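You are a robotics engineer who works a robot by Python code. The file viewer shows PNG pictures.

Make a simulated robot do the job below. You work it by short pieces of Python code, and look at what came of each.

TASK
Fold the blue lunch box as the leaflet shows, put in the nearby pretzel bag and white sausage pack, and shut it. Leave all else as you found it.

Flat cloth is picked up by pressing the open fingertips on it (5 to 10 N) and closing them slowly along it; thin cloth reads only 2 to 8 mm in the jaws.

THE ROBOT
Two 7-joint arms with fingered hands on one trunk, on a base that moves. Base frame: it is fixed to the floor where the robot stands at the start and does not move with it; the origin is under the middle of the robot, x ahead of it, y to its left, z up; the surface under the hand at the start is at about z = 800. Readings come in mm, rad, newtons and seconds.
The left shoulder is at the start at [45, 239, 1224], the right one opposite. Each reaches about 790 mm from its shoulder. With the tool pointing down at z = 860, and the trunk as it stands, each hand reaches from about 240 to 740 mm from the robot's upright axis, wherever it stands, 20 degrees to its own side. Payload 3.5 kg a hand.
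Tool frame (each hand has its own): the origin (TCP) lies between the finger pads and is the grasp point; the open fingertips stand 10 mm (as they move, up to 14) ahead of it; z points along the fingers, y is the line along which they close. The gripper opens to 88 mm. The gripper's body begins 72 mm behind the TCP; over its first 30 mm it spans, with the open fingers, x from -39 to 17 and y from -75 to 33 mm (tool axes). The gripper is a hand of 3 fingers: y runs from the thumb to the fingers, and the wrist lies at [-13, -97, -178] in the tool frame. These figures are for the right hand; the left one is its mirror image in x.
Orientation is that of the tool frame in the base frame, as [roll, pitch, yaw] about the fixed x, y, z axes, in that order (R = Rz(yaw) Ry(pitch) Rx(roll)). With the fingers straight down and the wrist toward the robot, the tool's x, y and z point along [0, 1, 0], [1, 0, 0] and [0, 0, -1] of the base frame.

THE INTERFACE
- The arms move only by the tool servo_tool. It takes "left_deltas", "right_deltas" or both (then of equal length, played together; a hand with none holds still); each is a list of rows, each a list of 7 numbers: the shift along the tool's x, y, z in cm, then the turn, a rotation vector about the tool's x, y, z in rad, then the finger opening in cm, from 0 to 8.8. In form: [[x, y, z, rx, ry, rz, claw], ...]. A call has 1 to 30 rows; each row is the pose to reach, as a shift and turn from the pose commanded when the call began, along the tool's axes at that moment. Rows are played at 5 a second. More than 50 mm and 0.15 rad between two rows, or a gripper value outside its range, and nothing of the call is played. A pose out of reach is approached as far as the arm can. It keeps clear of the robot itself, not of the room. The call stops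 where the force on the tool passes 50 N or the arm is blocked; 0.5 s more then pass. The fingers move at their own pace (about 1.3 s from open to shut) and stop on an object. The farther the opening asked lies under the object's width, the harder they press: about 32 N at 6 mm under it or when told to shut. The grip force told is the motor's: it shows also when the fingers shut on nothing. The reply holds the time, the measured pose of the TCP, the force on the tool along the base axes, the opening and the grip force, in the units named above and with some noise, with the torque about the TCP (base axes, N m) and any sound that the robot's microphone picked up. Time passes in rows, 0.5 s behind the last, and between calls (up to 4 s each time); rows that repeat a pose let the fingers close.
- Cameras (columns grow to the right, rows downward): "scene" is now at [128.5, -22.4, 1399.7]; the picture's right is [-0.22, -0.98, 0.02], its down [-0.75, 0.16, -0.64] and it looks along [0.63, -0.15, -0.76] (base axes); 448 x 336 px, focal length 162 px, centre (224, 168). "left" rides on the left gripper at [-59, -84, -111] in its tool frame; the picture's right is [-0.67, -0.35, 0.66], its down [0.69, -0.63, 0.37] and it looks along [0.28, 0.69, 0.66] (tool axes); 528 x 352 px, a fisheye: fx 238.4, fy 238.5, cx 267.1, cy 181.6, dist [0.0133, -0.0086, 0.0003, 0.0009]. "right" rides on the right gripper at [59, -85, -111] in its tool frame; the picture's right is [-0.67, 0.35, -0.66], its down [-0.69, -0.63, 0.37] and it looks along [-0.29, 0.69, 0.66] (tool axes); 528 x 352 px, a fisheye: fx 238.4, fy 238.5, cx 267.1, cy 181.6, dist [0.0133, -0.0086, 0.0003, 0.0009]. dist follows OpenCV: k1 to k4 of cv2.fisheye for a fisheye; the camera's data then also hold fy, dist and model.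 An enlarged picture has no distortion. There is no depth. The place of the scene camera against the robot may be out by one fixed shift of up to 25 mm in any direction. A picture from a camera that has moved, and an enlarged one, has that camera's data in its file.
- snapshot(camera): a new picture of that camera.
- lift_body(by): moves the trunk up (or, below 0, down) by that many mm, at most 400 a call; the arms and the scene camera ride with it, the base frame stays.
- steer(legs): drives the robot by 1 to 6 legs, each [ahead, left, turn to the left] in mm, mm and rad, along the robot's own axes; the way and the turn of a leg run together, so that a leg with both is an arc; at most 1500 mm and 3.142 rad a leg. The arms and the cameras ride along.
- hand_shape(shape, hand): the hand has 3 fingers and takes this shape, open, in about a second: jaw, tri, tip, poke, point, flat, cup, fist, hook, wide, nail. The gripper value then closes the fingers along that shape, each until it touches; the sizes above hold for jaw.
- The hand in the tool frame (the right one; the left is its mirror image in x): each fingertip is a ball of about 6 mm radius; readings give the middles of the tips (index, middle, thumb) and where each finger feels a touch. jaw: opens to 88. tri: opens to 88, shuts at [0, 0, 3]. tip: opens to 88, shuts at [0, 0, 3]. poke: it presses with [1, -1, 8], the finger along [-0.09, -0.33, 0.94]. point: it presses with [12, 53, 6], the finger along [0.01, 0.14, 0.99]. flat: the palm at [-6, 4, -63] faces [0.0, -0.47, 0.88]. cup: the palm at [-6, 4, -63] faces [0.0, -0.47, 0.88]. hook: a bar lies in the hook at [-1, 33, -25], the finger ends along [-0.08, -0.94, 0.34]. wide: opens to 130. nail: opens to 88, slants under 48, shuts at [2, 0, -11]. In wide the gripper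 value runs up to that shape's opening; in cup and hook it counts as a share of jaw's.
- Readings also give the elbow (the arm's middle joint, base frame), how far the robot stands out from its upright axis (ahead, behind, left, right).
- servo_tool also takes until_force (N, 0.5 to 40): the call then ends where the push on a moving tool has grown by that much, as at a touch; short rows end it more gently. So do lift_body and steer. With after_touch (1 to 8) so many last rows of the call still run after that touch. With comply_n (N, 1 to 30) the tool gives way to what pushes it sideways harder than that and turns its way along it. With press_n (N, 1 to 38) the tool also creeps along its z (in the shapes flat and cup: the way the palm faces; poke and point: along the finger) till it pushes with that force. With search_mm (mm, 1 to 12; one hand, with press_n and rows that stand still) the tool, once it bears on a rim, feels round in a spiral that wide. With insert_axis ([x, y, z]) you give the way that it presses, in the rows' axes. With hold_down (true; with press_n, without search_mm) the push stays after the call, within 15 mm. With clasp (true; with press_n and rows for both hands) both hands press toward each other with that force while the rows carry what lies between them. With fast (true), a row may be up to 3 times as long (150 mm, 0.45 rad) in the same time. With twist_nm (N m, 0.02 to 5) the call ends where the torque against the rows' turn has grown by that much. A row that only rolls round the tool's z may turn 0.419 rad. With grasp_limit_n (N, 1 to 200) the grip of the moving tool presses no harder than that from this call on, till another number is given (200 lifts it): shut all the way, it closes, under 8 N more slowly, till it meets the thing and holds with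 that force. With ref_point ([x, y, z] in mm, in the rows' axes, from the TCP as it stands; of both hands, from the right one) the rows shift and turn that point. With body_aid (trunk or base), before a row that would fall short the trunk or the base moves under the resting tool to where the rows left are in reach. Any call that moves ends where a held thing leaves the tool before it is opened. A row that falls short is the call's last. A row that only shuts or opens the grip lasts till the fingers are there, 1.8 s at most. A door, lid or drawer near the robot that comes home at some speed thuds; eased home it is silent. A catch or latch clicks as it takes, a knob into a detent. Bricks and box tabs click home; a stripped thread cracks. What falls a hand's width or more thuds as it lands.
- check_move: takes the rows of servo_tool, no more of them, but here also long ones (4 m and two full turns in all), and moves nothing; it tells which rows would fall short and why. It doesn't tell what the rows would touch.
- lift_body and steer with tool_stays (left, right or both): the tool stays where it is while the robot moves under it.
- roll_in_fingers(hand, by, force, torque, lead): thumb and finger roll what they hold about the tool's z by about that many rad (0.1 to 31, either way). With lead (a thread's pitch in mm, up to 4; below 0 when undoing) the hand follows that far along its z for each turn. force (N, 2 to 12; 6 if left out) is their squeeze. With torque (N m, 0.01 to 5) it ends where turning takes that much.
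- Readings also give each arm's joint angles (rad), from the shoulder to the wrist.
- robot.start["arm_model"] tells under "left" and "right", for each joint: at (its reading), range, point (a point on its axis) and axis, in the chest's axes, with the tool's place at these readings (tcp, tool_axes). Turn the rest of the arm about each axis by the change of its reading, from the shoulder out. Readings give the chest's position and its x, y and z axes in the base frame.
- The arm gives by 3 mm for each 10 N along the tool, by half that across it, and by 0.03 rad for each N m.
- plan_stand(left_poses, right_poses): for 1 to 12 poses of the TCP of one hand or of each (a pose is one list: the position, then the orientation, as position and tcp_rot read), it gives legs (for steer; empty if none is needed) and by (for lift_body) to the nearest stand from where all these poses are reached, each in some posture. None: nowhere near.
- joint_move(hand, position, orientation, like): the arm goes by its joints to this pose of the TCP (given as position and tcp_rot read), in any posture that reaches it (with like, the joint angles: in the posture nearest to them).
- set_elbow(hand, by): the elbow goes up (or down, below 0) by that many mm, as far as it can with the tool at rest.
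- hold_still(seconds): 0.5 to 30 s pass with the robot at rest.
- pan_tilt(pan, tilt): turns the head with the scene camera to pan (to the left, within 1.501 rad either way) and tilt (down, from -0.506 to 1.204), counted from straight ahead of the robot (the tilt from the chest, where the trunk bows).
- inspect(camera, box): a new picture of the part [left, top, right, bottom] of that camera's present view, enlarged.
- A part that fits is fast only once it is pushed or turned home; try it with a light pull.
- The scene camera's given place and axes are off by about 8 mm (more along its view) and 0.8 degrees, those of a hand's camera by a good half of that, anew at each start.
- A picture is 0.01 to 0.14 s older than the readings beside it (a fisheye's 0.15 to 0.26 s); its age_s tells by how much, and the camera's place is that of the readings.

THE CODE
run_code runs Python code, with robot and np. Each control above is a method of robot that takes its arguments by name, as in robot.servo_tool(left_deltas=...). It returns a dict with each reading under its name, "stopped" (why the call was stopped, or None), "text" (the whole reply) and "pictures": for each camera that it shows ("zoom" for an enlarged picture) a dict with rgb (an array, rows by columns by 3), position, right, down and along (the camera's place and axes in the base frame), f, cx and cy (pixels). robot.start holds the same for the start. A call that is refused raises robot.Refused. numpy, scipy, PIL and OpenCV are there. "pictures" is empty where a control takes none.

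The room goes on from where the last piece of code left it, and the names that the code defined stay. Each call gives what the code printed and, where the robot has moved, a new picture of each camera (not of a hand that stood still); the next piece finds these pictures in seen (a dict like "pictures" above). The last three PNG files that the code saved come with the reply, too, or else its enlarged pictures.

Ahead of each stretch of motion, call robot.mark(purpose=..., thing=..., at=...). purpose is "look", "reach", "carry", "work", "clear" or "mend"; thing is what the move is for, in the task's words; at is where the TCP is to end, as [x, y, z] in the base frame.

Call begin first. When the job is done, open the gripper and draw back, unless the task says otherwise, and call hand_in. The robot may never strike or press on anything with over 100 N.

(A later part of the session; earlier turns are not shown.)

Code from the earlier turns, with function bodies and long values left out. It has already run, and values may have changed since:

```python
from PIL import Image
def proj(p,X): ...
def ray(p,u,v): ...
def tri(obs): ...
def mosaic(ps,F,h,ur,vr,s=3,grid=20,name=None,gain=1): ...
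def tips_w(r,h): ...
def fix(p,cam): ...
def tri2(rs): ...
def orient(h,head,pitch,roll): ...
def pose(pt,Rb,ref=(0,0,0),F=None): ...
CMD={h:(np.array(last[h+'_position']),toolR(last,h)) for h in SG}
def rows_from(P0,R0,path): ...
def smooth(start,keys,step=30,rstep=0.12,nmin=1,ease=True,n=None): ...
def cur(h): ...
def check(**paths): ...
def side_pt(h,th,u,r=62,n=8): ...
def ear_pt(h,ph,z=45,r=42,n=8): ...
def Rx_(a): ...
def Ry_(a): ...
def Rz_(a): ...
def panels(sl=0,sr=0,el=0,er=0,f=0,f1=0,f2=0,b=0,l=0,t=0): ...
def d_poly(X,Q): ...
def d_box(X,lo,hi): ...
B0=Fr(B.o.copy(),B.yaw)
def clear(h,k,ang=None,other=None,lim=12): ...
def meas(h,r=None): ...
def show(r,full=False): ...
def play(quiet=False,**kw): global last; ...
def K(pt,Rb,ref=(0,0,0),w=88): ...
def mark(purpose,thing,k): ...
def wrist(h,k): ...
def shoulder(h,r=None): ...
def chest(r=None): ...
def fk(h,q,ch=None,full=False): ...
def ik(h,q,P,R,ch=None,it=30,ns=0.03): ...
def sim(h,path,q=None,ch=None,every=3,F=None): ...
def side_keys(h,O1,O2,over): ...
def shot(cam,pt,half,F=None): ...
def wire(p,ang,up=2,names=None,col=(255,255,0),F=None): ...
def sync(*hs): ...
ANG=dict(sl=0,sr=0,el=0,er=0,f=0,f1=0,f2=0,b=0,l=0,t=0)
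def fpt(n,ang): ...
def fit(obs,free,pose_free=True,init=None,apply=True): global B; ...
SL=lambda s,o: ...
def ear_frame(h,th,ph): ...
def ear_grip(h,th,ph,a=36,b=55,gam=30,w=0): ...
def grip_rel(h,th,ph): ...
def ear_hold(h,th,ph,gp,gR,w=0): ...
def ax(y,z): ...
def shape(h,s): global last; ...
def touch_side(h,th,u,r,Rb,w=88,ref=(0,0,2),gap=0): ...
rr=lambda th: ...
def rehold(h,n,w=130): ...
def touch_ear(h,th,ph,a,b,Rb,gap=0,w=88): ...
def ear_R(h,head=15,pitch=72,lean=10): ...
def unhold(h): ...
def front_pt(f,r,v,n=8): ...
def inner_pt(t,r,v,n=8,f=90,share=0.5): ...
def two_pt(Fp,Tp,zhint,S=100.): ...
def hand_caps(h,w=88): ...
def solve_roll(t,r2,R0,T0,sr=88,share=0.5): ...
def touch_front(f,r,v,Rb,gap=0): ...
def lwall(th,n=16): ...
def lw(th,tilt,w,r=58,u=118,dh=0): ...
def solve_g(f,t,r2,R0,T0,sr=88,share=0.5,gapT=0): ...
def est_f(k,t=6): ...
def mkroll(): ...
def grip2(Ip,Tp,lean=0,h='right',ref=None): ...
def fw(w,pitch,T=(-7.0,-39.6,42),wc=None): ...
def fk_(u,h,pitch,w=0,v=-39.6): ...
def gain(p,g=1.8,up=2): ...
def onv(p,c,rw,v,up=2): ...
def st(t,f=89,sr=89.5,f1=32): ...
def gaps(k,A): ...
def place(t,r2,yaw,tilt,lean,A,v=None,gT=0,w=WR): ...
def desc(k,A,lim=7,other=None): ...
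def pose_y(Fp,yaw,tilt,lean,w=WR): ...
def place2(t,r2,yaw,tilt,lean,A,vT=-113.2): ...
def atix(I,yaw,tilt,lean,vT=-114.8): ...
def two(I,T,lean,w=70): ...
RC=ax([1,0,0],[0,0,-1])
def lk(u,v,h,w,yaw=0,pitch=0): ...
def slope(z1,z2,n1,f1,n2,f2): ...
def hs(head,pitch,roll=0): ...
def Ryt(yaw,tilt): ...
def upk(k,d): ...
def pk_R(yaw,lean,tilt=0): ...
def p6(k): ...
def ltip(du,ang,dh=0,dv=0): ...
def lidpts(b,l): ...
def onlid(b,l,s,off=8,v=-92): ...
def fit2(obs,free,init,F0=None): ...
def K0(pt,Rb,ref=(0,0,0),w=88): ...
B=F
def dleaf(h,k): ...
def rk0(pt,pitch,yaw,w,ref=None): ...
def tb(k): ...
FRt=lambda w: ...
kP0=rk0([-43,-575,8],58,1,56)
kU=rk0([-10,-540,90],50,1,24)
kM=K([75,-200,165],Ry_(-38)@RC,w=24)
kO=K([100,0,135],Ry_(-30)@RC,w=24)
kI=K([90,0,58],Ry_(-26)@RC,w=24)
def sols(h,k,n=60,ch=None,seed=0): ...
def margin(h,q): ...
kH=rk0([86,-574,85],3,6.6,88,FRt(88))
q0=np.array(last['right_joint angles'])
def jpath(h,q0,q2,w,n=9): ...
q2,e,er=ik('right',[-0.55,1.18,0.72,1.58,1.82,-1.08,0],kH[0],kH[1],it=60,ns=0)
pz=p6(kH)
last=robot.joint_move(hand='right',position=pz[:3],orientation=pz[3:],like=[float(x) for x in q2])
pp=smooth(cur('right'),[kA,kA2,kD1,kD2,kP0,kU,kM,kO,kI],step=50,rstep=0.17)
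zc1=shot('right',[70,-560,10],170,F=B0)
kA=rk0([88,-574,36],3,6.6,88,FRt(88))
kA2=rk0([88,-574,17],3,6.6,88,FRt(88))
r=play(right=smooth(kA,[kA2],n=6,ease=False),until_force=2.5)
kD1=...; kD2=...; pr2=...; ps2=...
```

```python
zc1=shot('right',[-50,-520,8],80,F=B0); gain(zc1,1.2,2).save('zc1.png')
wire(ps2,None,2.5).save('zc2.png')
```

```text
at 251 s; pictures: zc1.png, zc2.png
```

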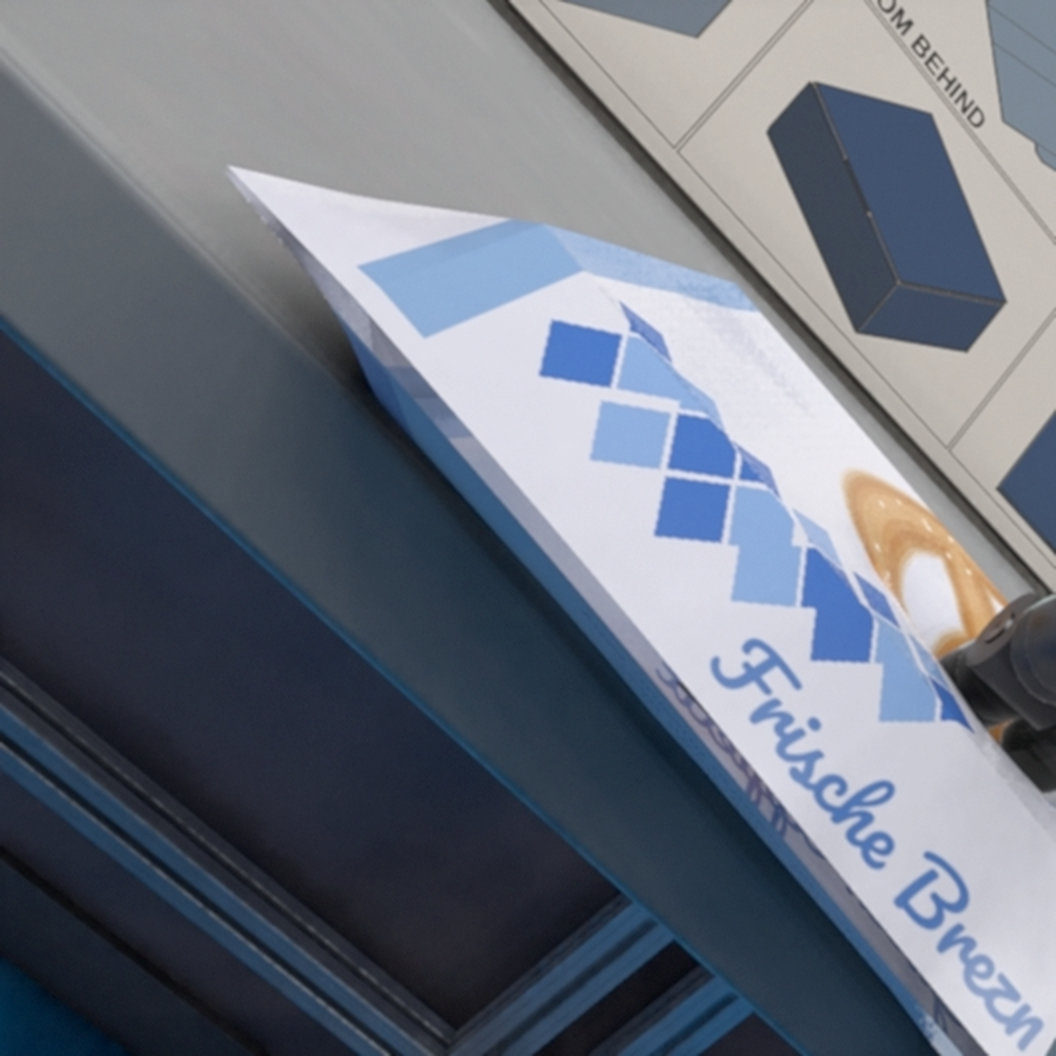

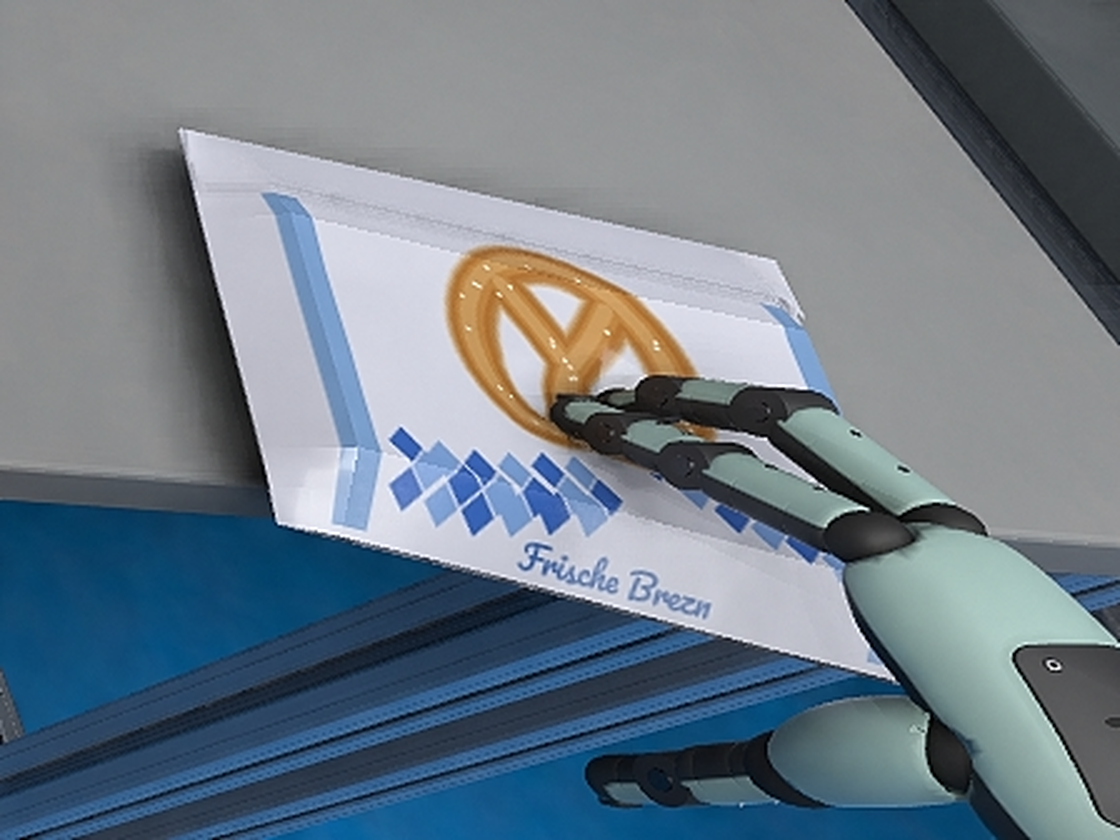

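```python
unhold('right'); f=B0.l(meas('right')[0]+meas('right')[1]@FRt(88)); print(f,B0.l(CMD['right'][0]+CMD['right'][1]@FRt(88)))
sync('right')
kD3=rk0([f[0]-17,f[1],f[2]],33,-2,88,FRt(88))
kP0=rk0([-44,-567.5,7],70,-11,56); kP1=rk0([-44,-567.5,7],70,-11,24)
kL=rk0([f[0]-19,f[1]+2,f[2]+9],45,-5,78,FRt(78))
for k in (kD3,kL,kP0,kP1): print(tb(k),B0.l(k[0]+k[1]@[0,-k[2]/2-6,1]).round(),B0.l(k[0]+k[1]@FRt(k[2])).round())
kU=rk0([-20,-530,95],62,-5,24); kM=K([60,-220,165],Ry_(-50)@RC,w=24)
pp=smooth(cur('right'),[kD3,kL,kP0,kU,kM],step=30,rstep=0.13); print(len(pp)); sim('right',pp,every=3); r=check(right=pp)
for pt in (30,35,40,45):
    for h_ in (45,55,65):
        tilt=np.radians(70-pt); u_=None
        # far rim 100 mm ahead of the pinch; u such that it just touches floor or back wall
        hr=h_-100*np.sin(tilt); ur=178+max(0,hr-1.5)/np.tan(np.radians(40))
        u_=ur-100*np.cos(tilt)
        if hr>-1: print(pt,h_,'tilt',70-pt,'u',round(u_),'rim',round(ur),round(hr),clear('right',K([u_,0,h_],Ry_(-pt)@RC,w=24),ANG,lim=25))
```

```text
[ -12.99 -573.62   20.7 ] [ -12.69 -573.62   20.12]
('miD', 15.6) [-115. -569.  -33.] [ -30. -574.   21.]
('miD', 24.6) [ -96. -564.  -33.] [ -32. -572.   30.]
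('thD', 16.4) [ -54. -565.  -25.] [ -31. -572.   38.]
('thD', 10.8) [ -49. -567.  -10.] [ -36. -571.   23.]
23
0 [-0.57  0.42  0.86  1.8   1.85 -0.71 -0.76] elbow [-566. -386.  114.] err 0.0 0.00
3 [-0.32  0.13  1.06  1.74  2.14 -0.8  -1.23] elbow [-532. -304.   48.] err 0.0 0.00
6 [-0.02  0.01  1.32  1.57  2.46 -1.07 -1.57] elbow [-460. -252.   17.] err 0.0 0.00
9 [-0.16  0.07  1.17  1.92  2.09 -0.82 -1.15] elbow [-493. -276.   28.] err 0.0 0.00
12 [-0.22  0.12  1.01  2.11  1.7  -0.66 -0.8 ] elbow [-503. -294.   35.] err 0.0 0.00
15 [-0.12  0.13  0.9   2.27  1.22 -0.73 -0.35] elbow [-471. -285.   26.] err 0.0 0.00
18 [ 0.1   0.05  0.77  2.35  0.86 -0.94 -0.11] elbow [-409. -239.   13.] err 0.0 0.00
21 [ 0.32 -0.06  0.59  2.31  0.53 -1.05 -0.01] elbow [-356. -180.   18.] err 0.0 0.00
22 [ 0.34 -0.07  0.55  2.28  0.47 -1.05  0.01] elbow [-350. -173.   20.] err 0.0 0.00
every row is in reach
right fingertips at the last pose, as now bent (base frame): [[550.0, -394.0, 1001.0], [548.0, -409.0, 1002.0], [486.0, -380.0, 926.0]]
30 65 tilt 40 u 101 rim 178 1 
35 65 tilt 35 u 103 rim 185 8 front:flange 20, strip:flange 20, inner:flange 22
40 55 tilt 30 u 96 rim 182 5 front:flange 9, strip:flange 9, inner:palm2 10
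40 65 tilt 30 u 107 rim 194 15 front:flange 11, strip:flange 11, inner:flange 13
45 45 tilt 25 u 89 rim 179 3 base:thD 24, front:palm2 -6, strip:palm2 -6, inner:palm2 -5
45 55 tilt 25 u 101 rim 191 13 earR:flange 24, front:flange 1, strip:flange 1, inner:palm2 2
45 65 tilt 25 u 113 rim 203 23 earL:cam 21, front:flange 0, strip:flange 0, inner:flange 3
at 251 s; pictures: scene
```

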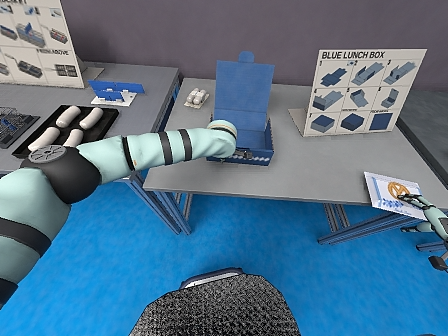

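```python
mark('work','pretzel bag (draw it over the table edge to pinch it)',kD3)
play(right=smooth(cur('right'),[kD3],n=3,ease=False),press_n=4,quiet=True)
print(B0.l(tips_w(last,'right')).round(1))
ps2=shot('scene',[-10,-574,10],50,F=B0)
m2=mosaic([ps2],B0,7,(-110,110),(-700,-450),s=3.5,grid=20,name='m.png')
```

```text
[[ -29.3 -565.    19.1]
 [ -28.6 -579.4   16.6]
 [-113.6 -566.6  -34.8]]
at 252 s; pictures: scene, right, m.png
```

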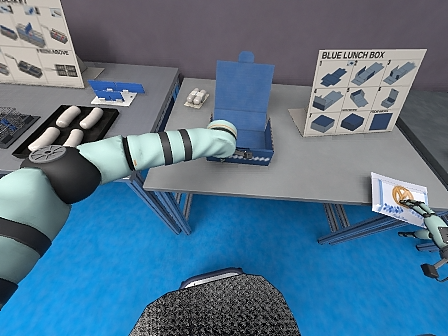

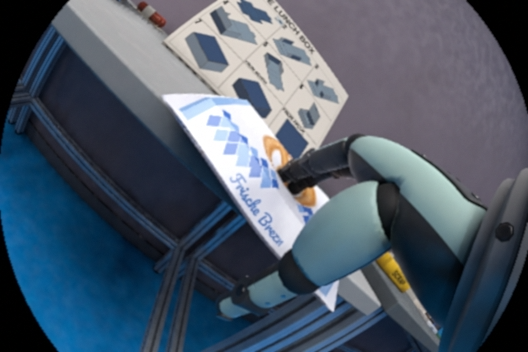

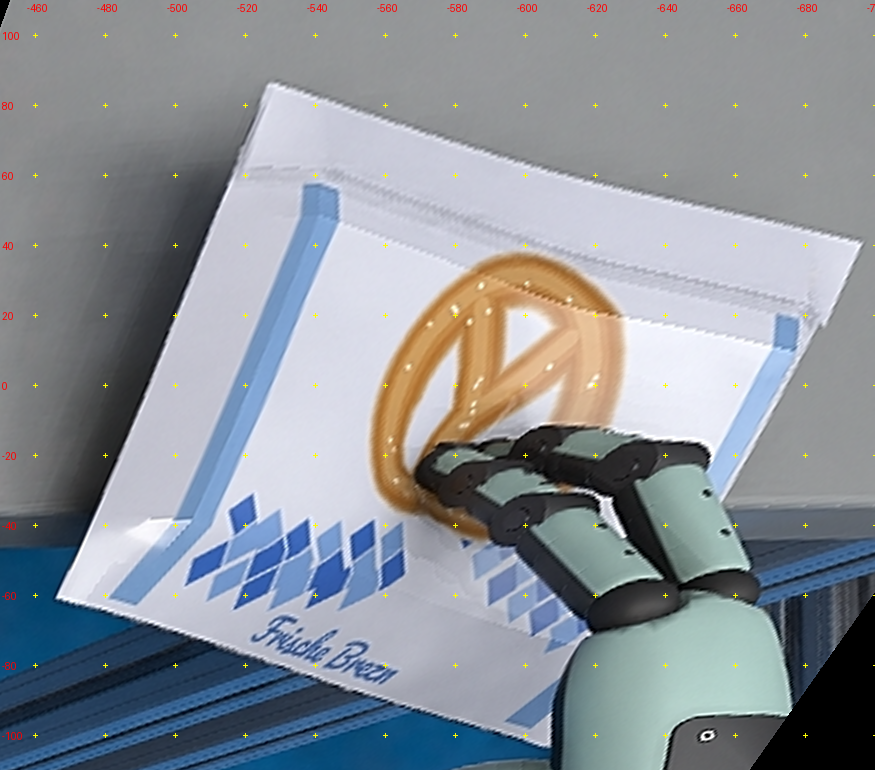

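```python
f=B0.l(meas('right')[0]+meas('right')[1]@FRt(88)); print(f)
kL0=rk0([f[0],f[1],f[2]+6],37,-4,88,FRt(88)); kL=rk0([f[0]-3,f[1]+2,f[2]+14],48,-8,76,FRt(76))
kP0=rk0([-48,-562,7],70,-16,54); kP1=rk0([-48,-562,7],70,-16,24)
for k in (kL0,kL,kP0,kP1): print(tb(k),B0.l(k[0]+k[1]@[0,-k[2]/2-6,1]).round(),B0.l(k[0]+k[1]@FRt(k[2])).round())
pp=smooth(cur('right'),[kL0],n=2,ease=False)+smooth(kL0,[kL,kP0],step=14,rstep=0.11); print(len(pp)); r=check(right=pp)
if 'every row is in reach' in r['text']:
    mark('reach','pretzel bag',kP0)
    play(right=pp,quiet=True); print(B0.l(tips_w(last,'right')).round(1),last['right_joint angles'],last['stopped'])
    ps2=shot('scene',[-10,-574,10],50,F=B0); m2=mosaic([ps2],B0,7,(-110,110),(-700,-450),s=3,grid=20,name='m.png')
    zc1=shot('right',[-50,-560,8],110,F=B0); gain(zc1,1.2,1.6).save('zc1.png')
```

```text
[ -29.05 -572.2    18.83]
('miD', 19.7) [-109. -565.  -34.] [ -29. -572.   25.]
('miD', 27.8) [ -91. -560.  -32.] [ -32. -570.   33.]
('thD', 19.8) [ -58. -559.  -24.] [ -35. -568.   37.]
('thD', 14.7) [ -53. -561.  -10.] [ -40. -566.   23.]
9
every row is in reach
right fingertips at the last pose, as now bent (base frame): [[270.0, -629.0, 843.0], [265.0, -641.0, 852.0], [239.0, -614.0, 760.0]]
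[[ -34.2 -562.7   29.6]
 [ -38.1 -576.4   32.4]
 [ -57.3 -561.5  -26.1]] [-0.087, -0.045, 1.227, 1.644, 2.515, -0.897, -1.731] None
at 256 s; pictures: scene, right, m.png, zc1.png
```

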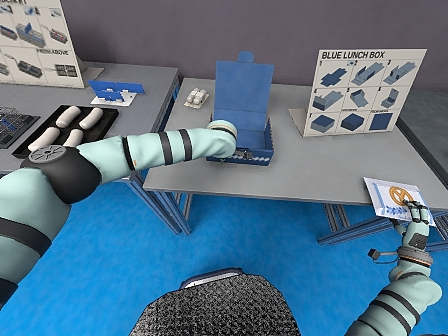

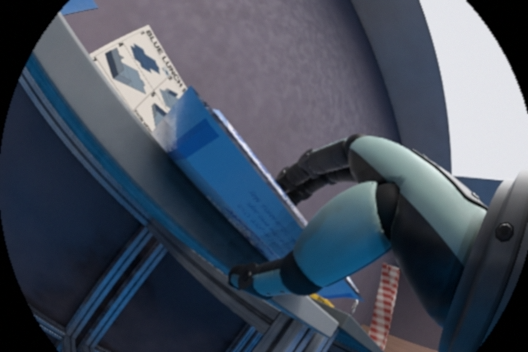

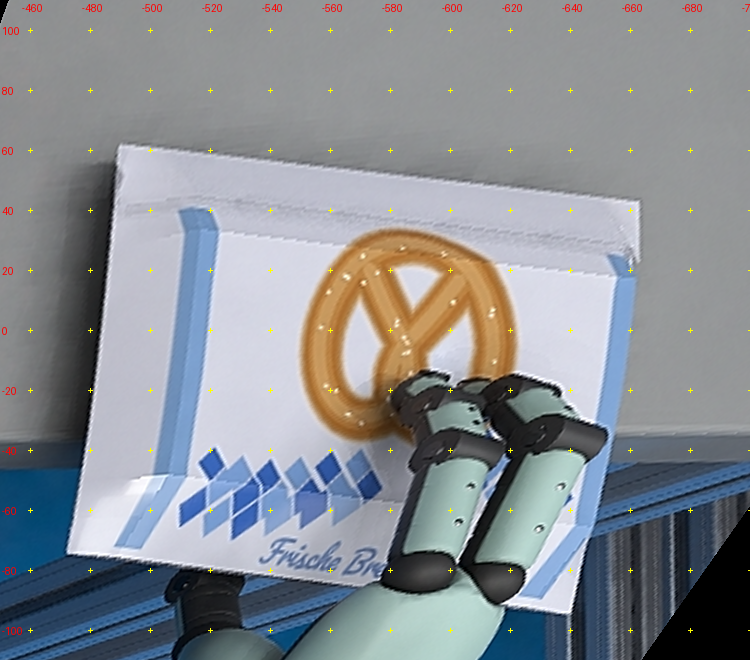

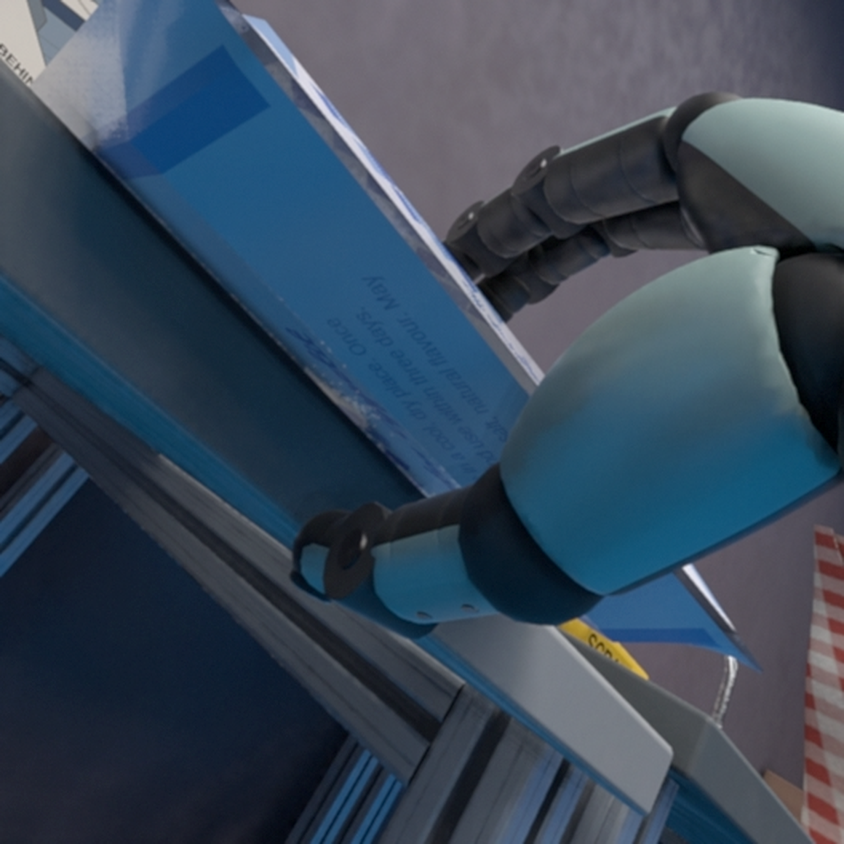

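```python
k=cur('right'); kc=(k[0]+[0,0,4],k[1],0)
mark('reach','pretzel bag',kc)
play(right=[(k[0]+[0,0,3],k[1],40),kc,kc,kc,kc,kc],grasp_limit_n=11)
print(B0.l(tips_w(last,'right')).round(1))
if last['right_grasp_force']>4 and last['right_width']>3:
    ku=rk0([-42,-550,60],68,-12,0)
    mark('carry','pretzel bag',K([96,0,55],RC))
    play(right=smooth(cur('right'),[ku],n=5))
    ps2=shot('scene',[-10,-560,50],55,F=B0); wire(ps2,None,2).save('zc2.png')
```

```text
t 257.9 stopped: None
  | left_touch: [[-5.1, 2.0, 1.3], [9.0, 2.5, 2.3], [-0.2, -6.7, 0.8]]
  | right joints allow a turn about the tool's z of: [4.538, -6.283]
  left tcp [ 8.01 55.67 10.93] F [ 0.12 -0.07  2.  ] w 7.8 g 23.9 tips [[13.8, 51.4, 8.2], [15.1, 65.1, 9.6], [-2.6, 54.6, 9.9]]
  right tcp [-128.7  -519.62    9.43] F [ 0.32 -0.01  1.9 ] w 12.4 g 0.0 tips [[-118.7, -517.3, 19.2], [-123.3, -530.4, 19.5], [-132.5, -518.7, -8.2]]
[[ -40.8 -561.1   19.2]
 [ -45.5 -574.2   19.5]
 [ -54.6 -562.4   -8.2]]
at 258 s; pictures: scene, right
```

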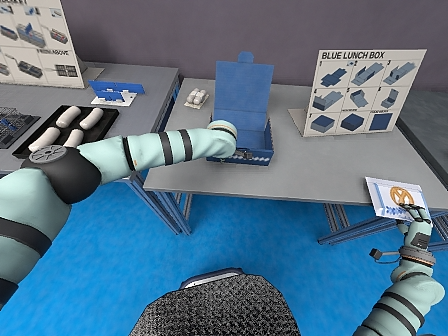

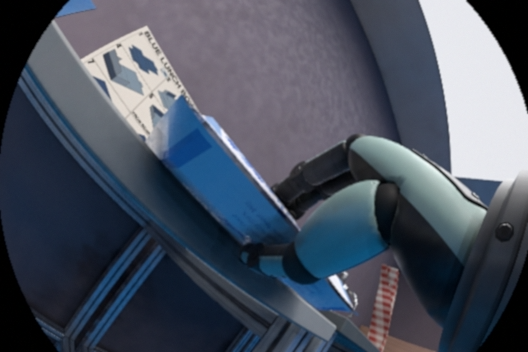

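```python
last=robot.hold_still(seconds=0.6); show(last); print(B0.l(tips_w(last,'right')).round(1),last['right_fingertips'])
zc1=shot('right',[-50,-560,8],100,F=B0); gain(zc1,1.3,1.6).save('zc1.png')
```

```text
t 260.9 stopped: None
  | left_touch: [[-6.2, 2.5, 2.3], [9.7, 2.7, 2.5], [-1.4, -7.7, 2.2]]
  left tcp [ 7.92 55.96 10.93] F [-0.62  0.34  1.7 ] w 7.3 g 24.4 tips [[13.8, 51.2, 9.1], [15.0, 65.4, 9.6], [-1.8, 53.8, 10.3]]
  right tcp [-128.83 -519.56    9.53] F [ 0.22 -0.04  2.5 ] w 4.7 g 10.9 tips [[-121.1, -516.1, 16.5], [-125.1, -530.0, 14.0], [-129.4, -518.8, 0.1]]
[[ -43.1 -559.9   16.5]
 [ -47.4 -573.8   14. ]
 [ -51.5 -562.5    0.1]] [[5.4, 8.8, 3.7], [-9.1, 6.4, 4.4], [0.6, -9.1, 2.6]]
at 261 s; pictures: scene, right, zc1.png
```

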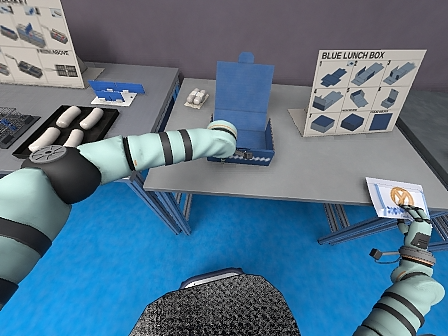

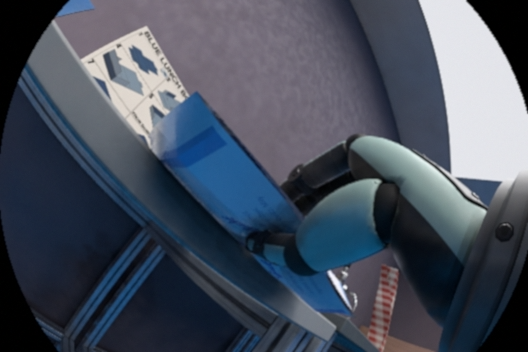

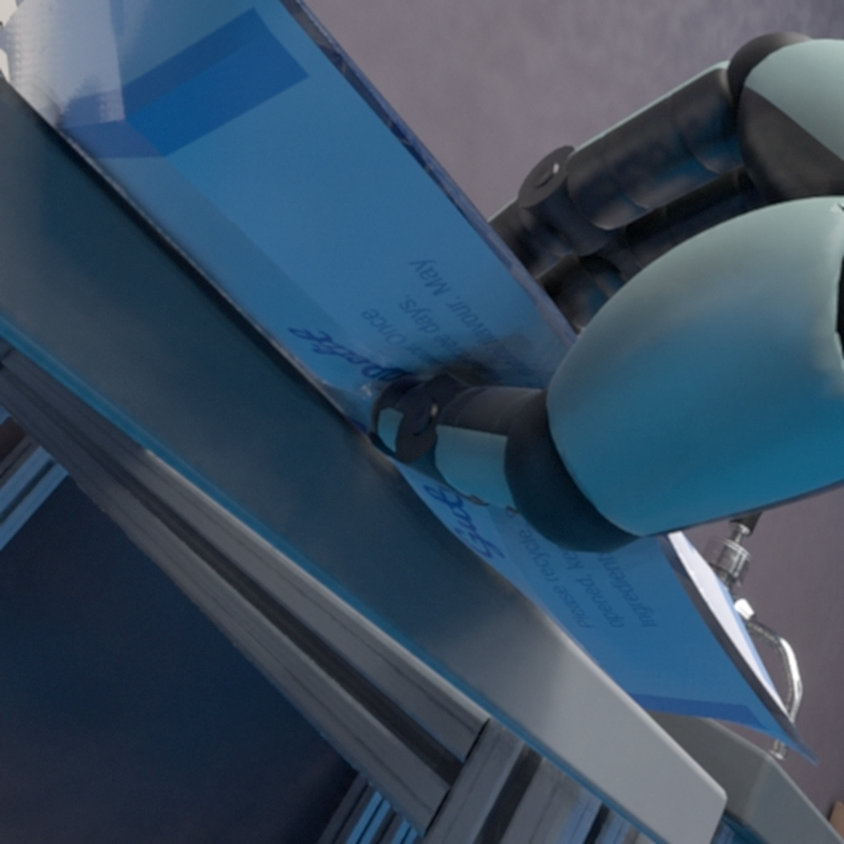

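```python
kl=cur('left'); pl_=B.l(meas('left')[0]); sync('left'); kl=cur('left'); Rl=B.R.T@kl[1]
la=[(kl[0]+[0,0,1],kl[1],25),(kl[0]+[0,0,3],kl[1],44),(kl[0]+[0,0,8],kl[1],48)]
kpre=(np.array([715,210,995.]),Rz_(-15.6)@RC,130)
lb=smooth(la[-1],[K(pl_+[0,0,60],Rl,w=50),K(pl_+[-2,25,125],Ry_(-2)@RC,w=62),(B0.w([110,190,185]),Rz_(-15.6)@RC,100),kpre],step=36)
print([clear('left',k,ANG,lim=6) for k in lb[:7]])
ku=rk0([-40,-550,55],69,-13,0); ku2=rk0([0,-470,150],64,-10,0)
rp=smooth(cur('right'),[ku,ku2],step=20); lp=la+lb; n=max(len(lp),len(rp)); print(len(lp),len(rp))
lp+=[lp[-1]]*(n-len(lp)); rp=smooth(cur('right'),[ku,ku2],n=n-4); rp+=[rp[-1]]*4
r=check(left=lp,right=rp)
if 'every row is in reach' in r['text']:
    mark('carry','pretzel bag',K([96,0,55],RC))
    play(left=lp,right=rp); print(last['left_joint angles'],last['right_joint angles'])
    ps2=shot('scene',[30,-470,130],60,F=B0); wire(ps2,None,2).save('zc2.png')
    z1=shot('scene',[110,0,60],70); wire(z1,ANG,2).save('z1.png')
```

```text
['front:mcp 4, strip:mcp 4', '', '', '', '', '', '']
18 10
every row is in reach
left fingertips at the last pose, as now bent (base frame): [[717.0, 201.0, 993.0], [724.0, 219.0, 993.0], [704.0, 213.0, 993.0]]
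right fingertips at the last pose, as now bent (base frame): [[334.0, -546.0, 956.0], [326.0, -558.0, 953.0], [323.0, -546.0, 941.0]]
t 270.1 stopped: None
  | left joints allow a turn about the tool's z of: [0.524, -1.396]
  | right joints allow a turn about the tool's z of: [3.491, -5.934]
  left tcp [ 83.62 409.49 191.33] F [-0.29 -0.08  1.  ] w 129.6 g 0.1 tips [[154.5, 405.4, 203.0], [154.4, 419.2, 202.4], [13.1, 409.1, 204.3]]
  right tcp [ -78.43 -425.66  146.93] F [ 0.06 -0.19 -0.9 ] w 3.6 g 11.0 tips [[-70.2, -422.2, 152.0], [-75.5, -435.1, 148.8], [-79.9, -423.2, 138.1]]
[1.55, 0.822, -1.014, 1.0, 1.665, -1.295, 0.597] [-0.6, 0.449, 0.609, 2.253, 2.051, 0.206, -1.391]
at 271 s; pictures: scene, right, left, zc2.png, z1.png
```

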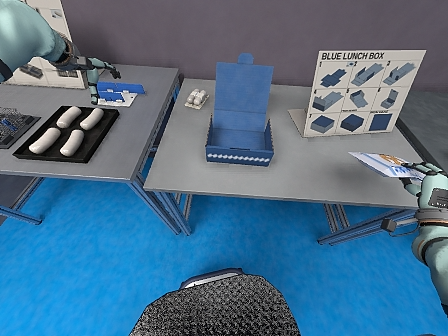

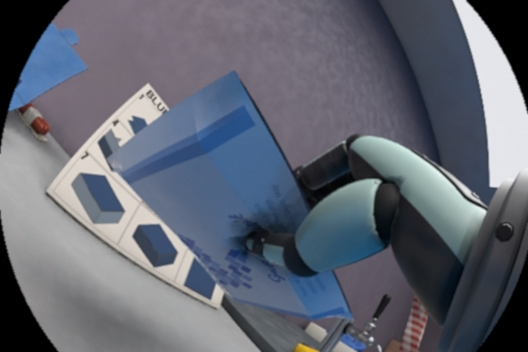

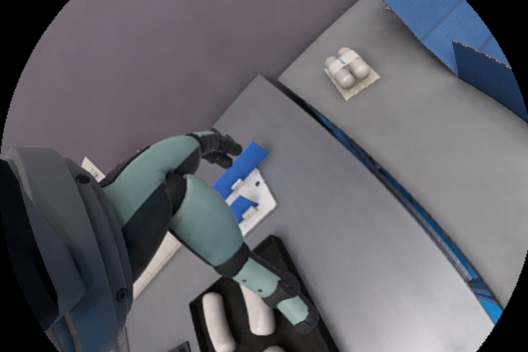

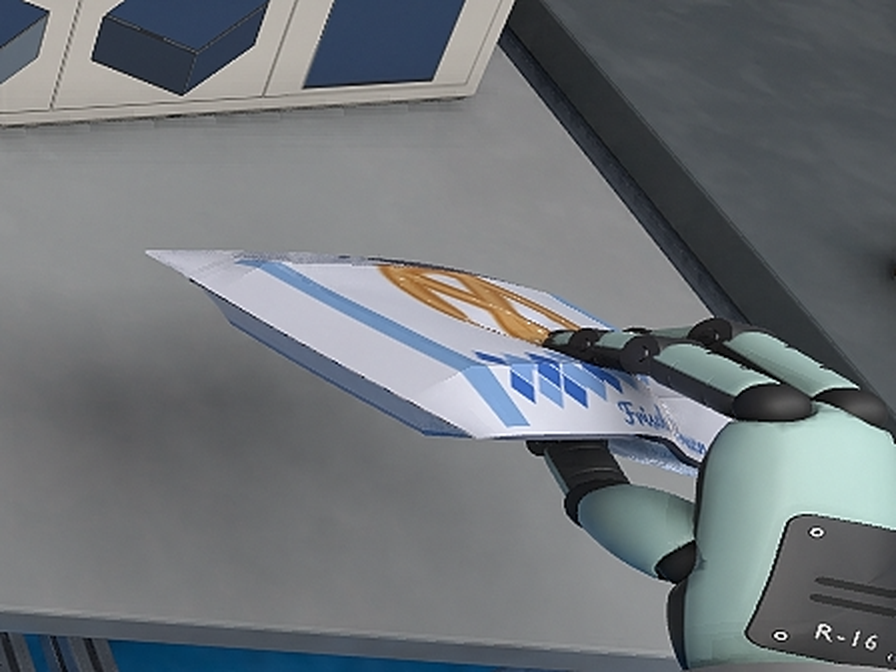

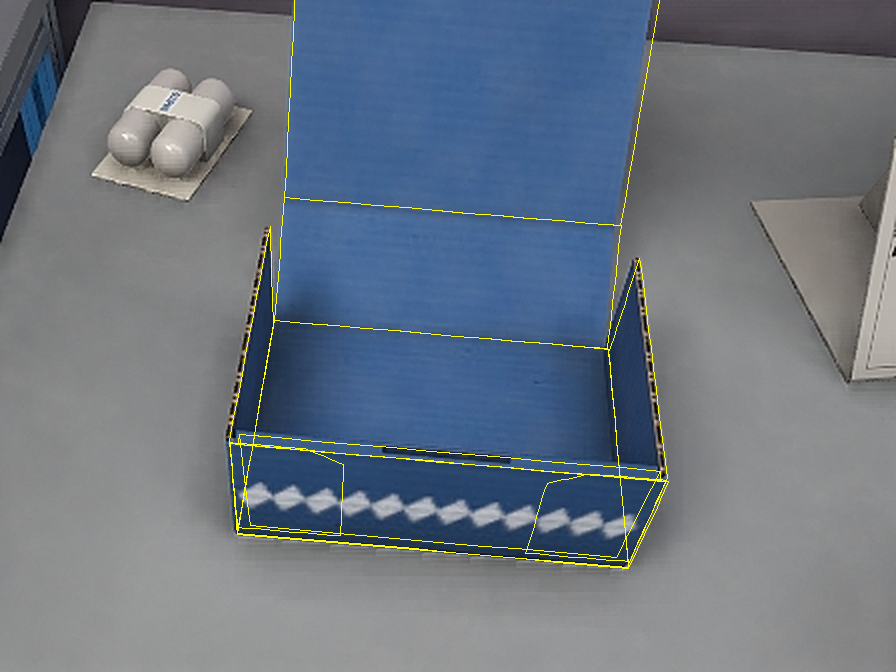

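```python
pr=fix(seen['right'],'right'); P,R=meas('right')
XL={}
for n,a,b in (('FL',(145,252),(109,172)),('NL',(476,438),(233,71))):
    X,e=tri([(ps2,a[0]/2,a[1]/2),(pr,b[0],b[1])]); XL[n]=R.T@(X-P); print(n,B.l(X).round(1),'tool',XL[n].round(1),np.round(e,1))
# near right corner: on its ray, 175 from NL
d=ray(pr,352,320); o=pr['position']; NL=P+R@XL['NL']; b_=d@(o-NL); t=-b_+np.sqrt(b_*b_-((o-NL)@(o-NL)-174**2)); X=o+t*d; XL['NR']=R.T@(X-P); print('NR',B.l(X).round(1),XL['NR'].round(1))
XL['FR']=XL['NR']+XL['FL']-XL['NL']; print(B.l(P+R@XL['FR']).round(1),XL['FR'].round(1))
def bagc(k): return {n:B.l(k[0]+k[1]@x).round().tolist() for n,x in XL.items()}
for yaw,roll in ((0,0),(-8,0),(-8,-10),(-8,10)):
    k=K([96,0,58],Rz_(yaw)@Rx_(roll)@Ry_(-40)@RC,w=4); print(yaw,roll,bagc(k))
```

```text
FL [   5.8 -335.   104.8] tool [102.8  -7.3  80.4] [2.8 2.8]
NL [-123.8 -347.1  169.3] tool [ 70.4  -5.7 -61.2] [0.1 0.1]
NR [-110.2 -517.3  136.1] [-95.6 -17.  -10.2]
[  19.5 -505.3   71.6] [-63.1 -18.5 131.4]
0 0 {'FL': [142.0, 103.0, -8.0], 'NL': [52.0, 70.0, 101.0], 'NR': [76.0, -96.0, 55.0], 'FR': [166.0, -63.0, -55.0]}
-8 0 {'FL': [156.0, 95.0, -8.0], 'NL': [63.0, 76.0, 101.0], 'NR': [63.0, -92.0, 55.0], 'FR': [157.0, -72.0, -55.0]}
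-8 -10 {'FL': [154.0, 82.0, -25.0], 'NL': [63.0, 82.0, 88.0], 'NR': [63.0, -91.0, 72.0], 'FR': [154.0, -91.0, -42.0]}
-8 10 {'FL': [157.0, 105.0, 11.0], 'NL': [61.0, 67.0, 113.0], 'NR': [64.0, -90.0, 38.0], 'FR': [160.0, -52.0, -64.0]}
at 271 s; pictures: none, as the robot has not moved
```

```python
def bk(u,v,h,pt,w=0,yaw=-10,roll=-10): return K([u,v,h],Rz_(yaw)@Rx_(roll)@Ry_(-pt)@RC,w=w)
kM=bk(20,-250,178,58,0,-10,-4); kO=bk(92,4,150,50); kI=bk(100,4,72,46); kJ=bk(88,4,52,36); kK=bk(80,4,40,14,80,-6,-4); kX=bk(85,-10,150,14,80,0,0)
for k in (kM,kO,kI,kJ,kK): print(bagc(k),clear('right',k,ANG,lim=20))
pp=smooth(cur('right'),[kM,kO,kI,kJ,kK,kX],step=32,rstep=0.12); print(len(pp)); sim('right',pp,every=2); r=check(right=pp)
```

```text
{'FL': [101.0, -163.0, 122.0], 'NL': [-22.0, -169.0, 201.0], 'NR': [-14.0, -341.0, 176.0], 'FR': [108.0, -336.0, 97.0]} 
{'FL': [164.0, 84.0, 76.0], 'NL': [55.0, 87.0, 172.0], 'NR': [57.0, -87.0, 160.0], 'FR': [166.0, -90.0, 64.0]} 
{'FL': [168.0, 84.0, -6.0], 'NL': [66.0, 87.0, 98.0], 'NR': [65.0, -86.0, 84.0], 'FR': [166.0, -89.0, -20.0]} earL:cam 19, front:flange 13, strip:flange 13, inner:flange 16
{'FL': [144.0, 85.0, -34.0], 'NL': [61.0, 87.0, 85.0], 'NR': [52.0, -86.0, 67.0], 'FR': [135.0, -88.0, -52.0]} front:palm2 15, strip:palm2 14, inner:palm2 14
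{'FL': [102.0, 99.0, -47.0], 'NL': [68.0, 80.0, 93.0], 'NR': [51.0, -88.0, 52.0], 'FR': [86.0, -69.0, -87.0]} 
29
0 [-0.62  0.54  0.54  2.28  2.05  0.35 -1.45] elbow [-558. -409.  134.] err 0.0 0.00
2 [-0.55  0.78  0.37  2.36  2.14  0.74 -1.72] elbow [-505. -453.  158.] err 0.0 0.00
4 [-0.36  0.92  0.2   2.4   2.18  1.04 -1.97] elbow [-439. -465.  157.] err 0.0 0.00
6 [-0.1   0.97 -0.01  2.4   2.17  1.29 -2.19] elbow [-372. -453.  145.] err 0.0 0.00
8 [ 0.18  0.91 -0.24  2.36  2.1   1.51 -2.41] elbow [-310. -416.  123.] err 0.0 0.00
10 [ 0.44  0.75 -0.43  2.25  1.98  1.68 -2.6 ] elbow [-256. -352.  101.] err 0.0 0.00
12 [ 0.62  0.58 -0.56  2.09  1.88  1.79 -2.71] elbow [-220. -286.   93.] err 0.0 0.00
14 [ 0.74  0.47 -0.63  1.92  1.83  1.83 -2.73] elbow [-201. -238.   97.] err 0.0 0.00
16 [ 0.78  0.44 -0.66  1.83  1.86  1.84 -2.71] elbow [-194. -224.  101.] err 0.0 0.00
18 [ 0.75  0.43 -0.72  1.69  1.88  1.76 -2.52] elbow [-205. -227.   92.] err 0.0 0.00
20 [ 0.75  0.41 -0.69  1.7   2.01  1.86 -2.62] elbow [-205. -221.   91.] err 0.0 0.00
22 [ 0.78  0.44 -0.63  1.72  2.24  1.92 -2.69] elbow [-196. -226.  100.] err 0.0 0.00
24 [ 0.81  0.48 -0.58  1.72  2.44  1.95 -2.73] elbow [-185. -232.  112.] err 0.0 0.00
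26 [ 0.87  0.58 -0.54  1.83  2.57  2.01 -2.78] elbow [-166. -250.  138.] err 0.0 0.00
28 [ 0.97  0.67 -0.51  1.88  2.68  2.09 -2.84] elbow [-145. -263.  173.] err 0.0 0.00
every row is in reach
right fingertips at the last pose, as now bent (base frame): [[609.0, -193.0, 947.0], [602.0, -205.0, 947.0], [592.0, -191.0, 945.0]]
at 275 s; pictures: scene
```

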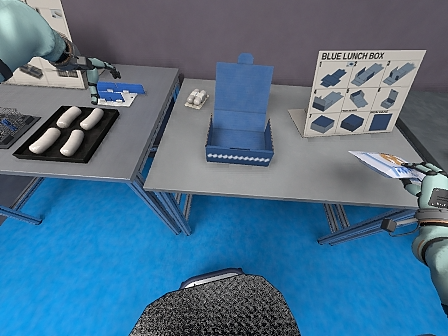

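```python
kM=bk(20,-250,185,59,0,-10,-4); kN=bk(72,-60,185,54,0,-10,-9); kO=bk(92,4,158,50)
pp=smooth(cur('right'),[kM,kN,kO],step=30,rstep=0.12); print(len(pp),[ (bagc(k)['FR']) for k in pp[::2]])
r=check(right=pp)
if 'every row is in reach' in r['text']:
    mark('carry','pretzel bag',kJ)
    play(right=pp); print(last['right_joint angles'])
    z1=shot('scene',[100,0,90],65); wire(z1,ANG,2).save('z1.png')
    pr=fix(robot.snapshot(camera='right')['pictures']['right'],'right'); im=wire(pr,ANG,2); im.save('z2.png')
```

```text
18 [[28.0, -494.0, 79.0], [56.0, -448.0, 92.0], [81.0, -402.0, 101.0], [103.0, -353.0, 106.0], [120.0, -304.0, 106.0], [132.0, -251.0, 105.0], [143.0, -197.0, 104.0], [154.0, -145.0, 103.0], [163.0, -100.0, 79.0]]
every row is in reach
right fingertips at the last pose, as now bent (base frame): [[620.0, -182.0, 959.0], [611.0, -194.0, 959.0], [607.0, -181.0, 948.0]]
t 279.2 stopped: None
  | right joints allow a turn about the tool's z of: [2.443, -0.873]
  left tcp [ 84.63 411.35 191.93] F [ 0.12 -0.07 -0.3 ] w 129.6 g 0.1 tips [[155.5, 407.3, 203.6], [155.4, 421.1, 203.0], [14.2, 411.0, 204.9]]
  right tcp [ 90.42   1.07 153.93] F [ 1.1 -0.2 -0.2] w 3.7 g 11.3 tips [[99.7, 4.7, 156.2], [93.6, -8.2, 156.2], [86.7, 2.5, 145.6]]
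[0.695, 0.291, -0.483, 1.876, 1.815, 1.682, -2.82]
at 280 s; pictures: scene, right, z1.png, z2.png
```

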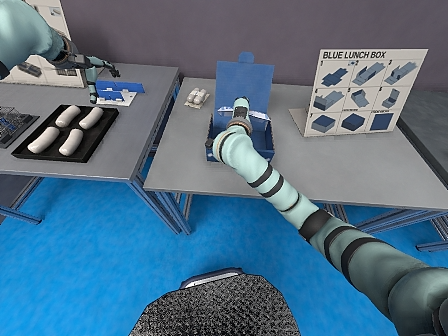

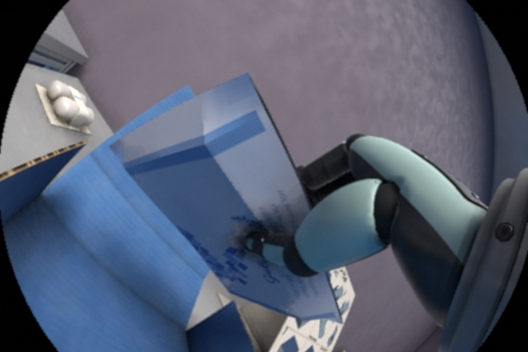

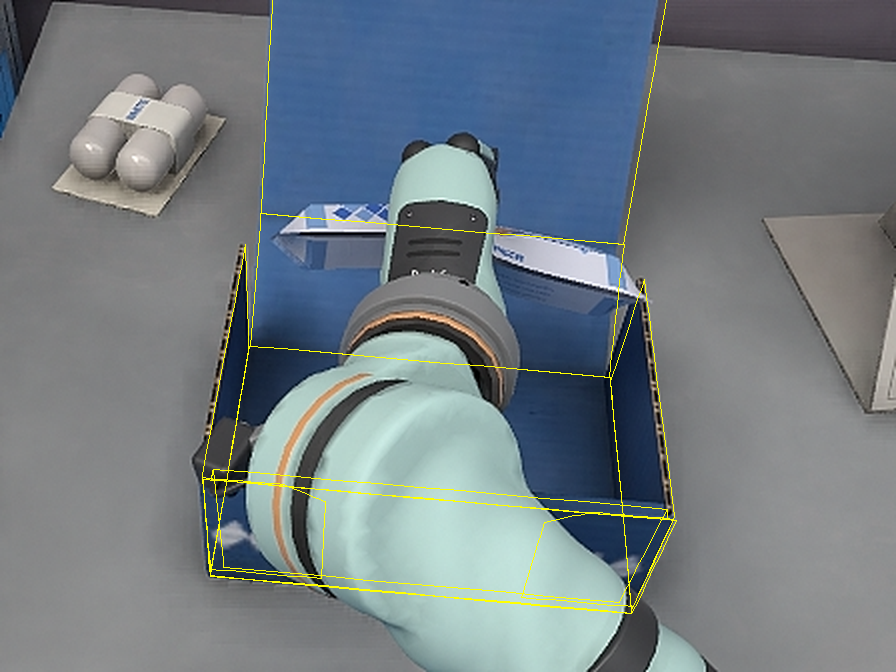

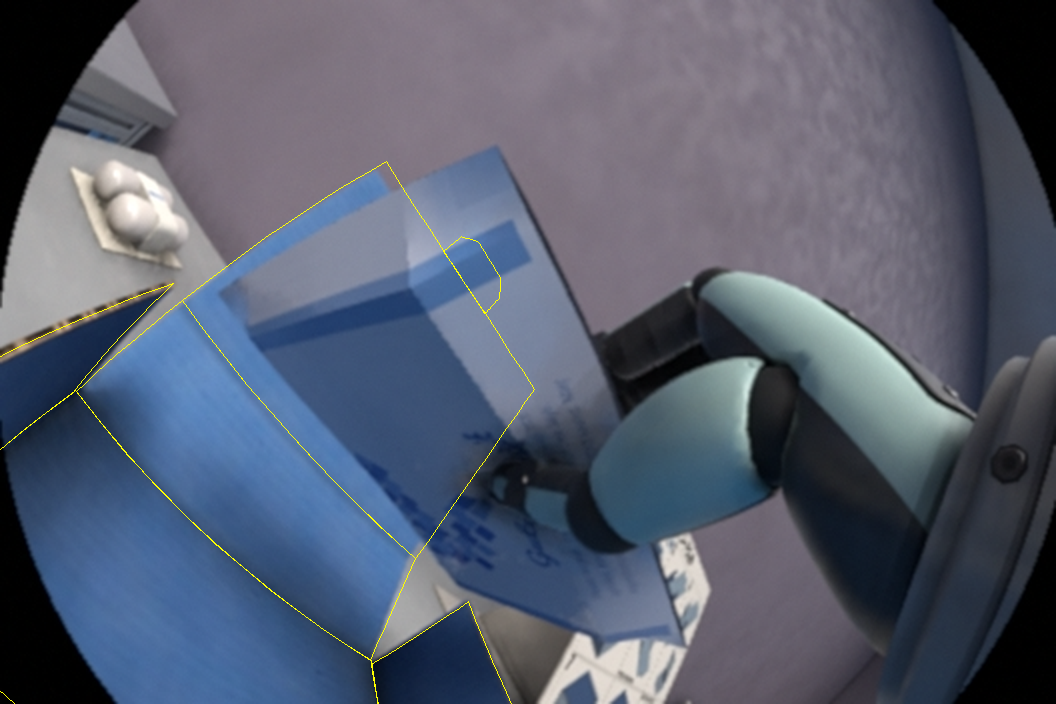

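```python
P,R=meas('right')
for n,a,b in (('NL',(272,239),(497,146)),('NR',(645,298),(684,645))):
    X,e=tri([(z1,a[0]/2,a[1]/2),(pr,b[0]/2,b[1]/2)]); XL[n]=R.T@(X-P); print(n,B.l(X).round(1),'tool',XL[n].round(1),np.round(e,1))
for n,m,px in (('FL','NL',(219,293)),('FR','NR',(460,585))):
    d=ray(pr,px[0]/2,px[1]/2); o=pr['position']; N=P+R@XL[m]; b_=d@(o-N); t=-b_+np.sqrt(b_*b_-((o-N)@(o-N)-135**2)); X=o+t*d; XL[n]=R.T@(X-P); print(n,B.l(X).round(1),XL[n].round(1),proj(z1,X)*2)
print(B.l(CMD['right'][0]),last['right_ft_force'])
```

```text
NL [ 47.6  82.9 178.5] tool [ 68.   -8.8 -66.7] [1.6 1.6]
NR [ 55.9 -79.7 157.2] tool [-84.8 -21.6  -7.8] [0.9 0.9]
FL [154.8  95.   97.4] [111.7   1.7  60.6] [273.48 239.3 ]
FR [168.7 -91.7  83.9] [-64.7  -2.  124.3] [612.99 272.96]
[ 92.   4. 158.] [1.0, -0.5, -0.2]
at 280 s; pictures: none, as the robot has not moved
```

```python
kI=bk(100,4,74,48,0,-13,-14); kJ=bk(88,4,52,38,0,-13,-12); kK=bk(74,2,42,15,88,-6,-4); kX=bk(70,-15,140,14,88,0,0)
for k in (kI,kJ,kK,kX): print(bagc(k),clear('right',k,ANG,lim=14))
p1=smooth(cur('right'),[kI,kJ],step=14); p2=smooth(kJ,[kK],n=7); p3=smooth(kK,[kX],n=5)
print([clear('right',k,ANG,lim=8) for k in p2])
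r=check(right=p1+p2+p3)
if 'every row is in reach' in r['text']:
    mark('carry','pretzel bag',kJ); play(right=p1)
    if not last['stopped']:
        mark('clear','pretzel bag',kK); play(right=p2+[p2[-1]])
    z1=shot('scene',[100,0,40],65); wire(z1,ANG,2).save('z1.png')
```

```text
{'FL': [167.0, 90.0, 9.0], 'NL': [63.0, 90.0, 95.0], 'NR': [61.0, -74.0, 84.0], 'FR': [170.0, -98.0, 8.0]} front:flange 11, strip:flange 11
{'FL': [148.0, 92.0, -17.0], 'NL': [58.0, 89.0, 84.0], 'NR': [48.0, -73.0, 63.0], 'FR': [142.0, -95.0, -32.0]} front:palm2 12, strip:palm2 11, inner:palm2 11
{'FL': [102.0, 107.0, -24.0], 'NL': [56.0, 76.0, 99.0], 'NR': [42.0, -80.0, 50.0], 'FR': [96.0, -74.0, -74.0]} inner:thD 14
{'FL': [86.0, 97.0, 82.0], 'NL': [45.0, 53.0, 203.0], 'NR': [47.0, -100.0, 142.0], 'FR': [98.0, -80.0, 19.0]} 
['', '', '', '', '', '', '']
every row is in reach
right fingertips at the last pose, as now bent (base frame): [[593.0, -193.0, 937.0], [586.0, -206.0, 937.0], [576.0, -191.0, 935.0]]
t 286.4 stopped: None
  | right joints allow a turn about the tool's z of: [4.014, -0.873]
  left tcp [ 84.6  411.44 191.93] F [-0.37 -0.52  0.4 ] w 129.6 g 0.2 tips [[155.5, 407.4, 203.6], [155.4, 421.2, 203.0], [14.1, 411.1, 204.9]]
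  right tcp [86.02  1.13 47.43] F [ 0.06 -0.19  0.6 ] w 3.7 g 11.0 tips [[95.9, 3.9, 47.6], [88.8, -8.4, 49.1], [80.8, 3.0, 40.0]]
t 288.5 stopped: None
  | right joints allow a turn about the tool's z of: [4.189, -0.349]
  left tcp [ 84.63 411.35 192.03] F [0.05 0.54 0.3 ] w 129.6 g 0.0 tips [[155.5, 407.3, 203.7], [155.4, 421.1, 203.1], [14.2, 411.0, 205.0]]
  right tcp [72.04  1.2  37.73] F [ 0.01  0.32 -0.1 ] w 81.0 g 0.1 tips [[119.8, 1.5, 48.0], [118.1, -11.8, 48.2], [25.1, 5.5, 24.3]]
at 289 s; pictures: scene, right, z1.png
```

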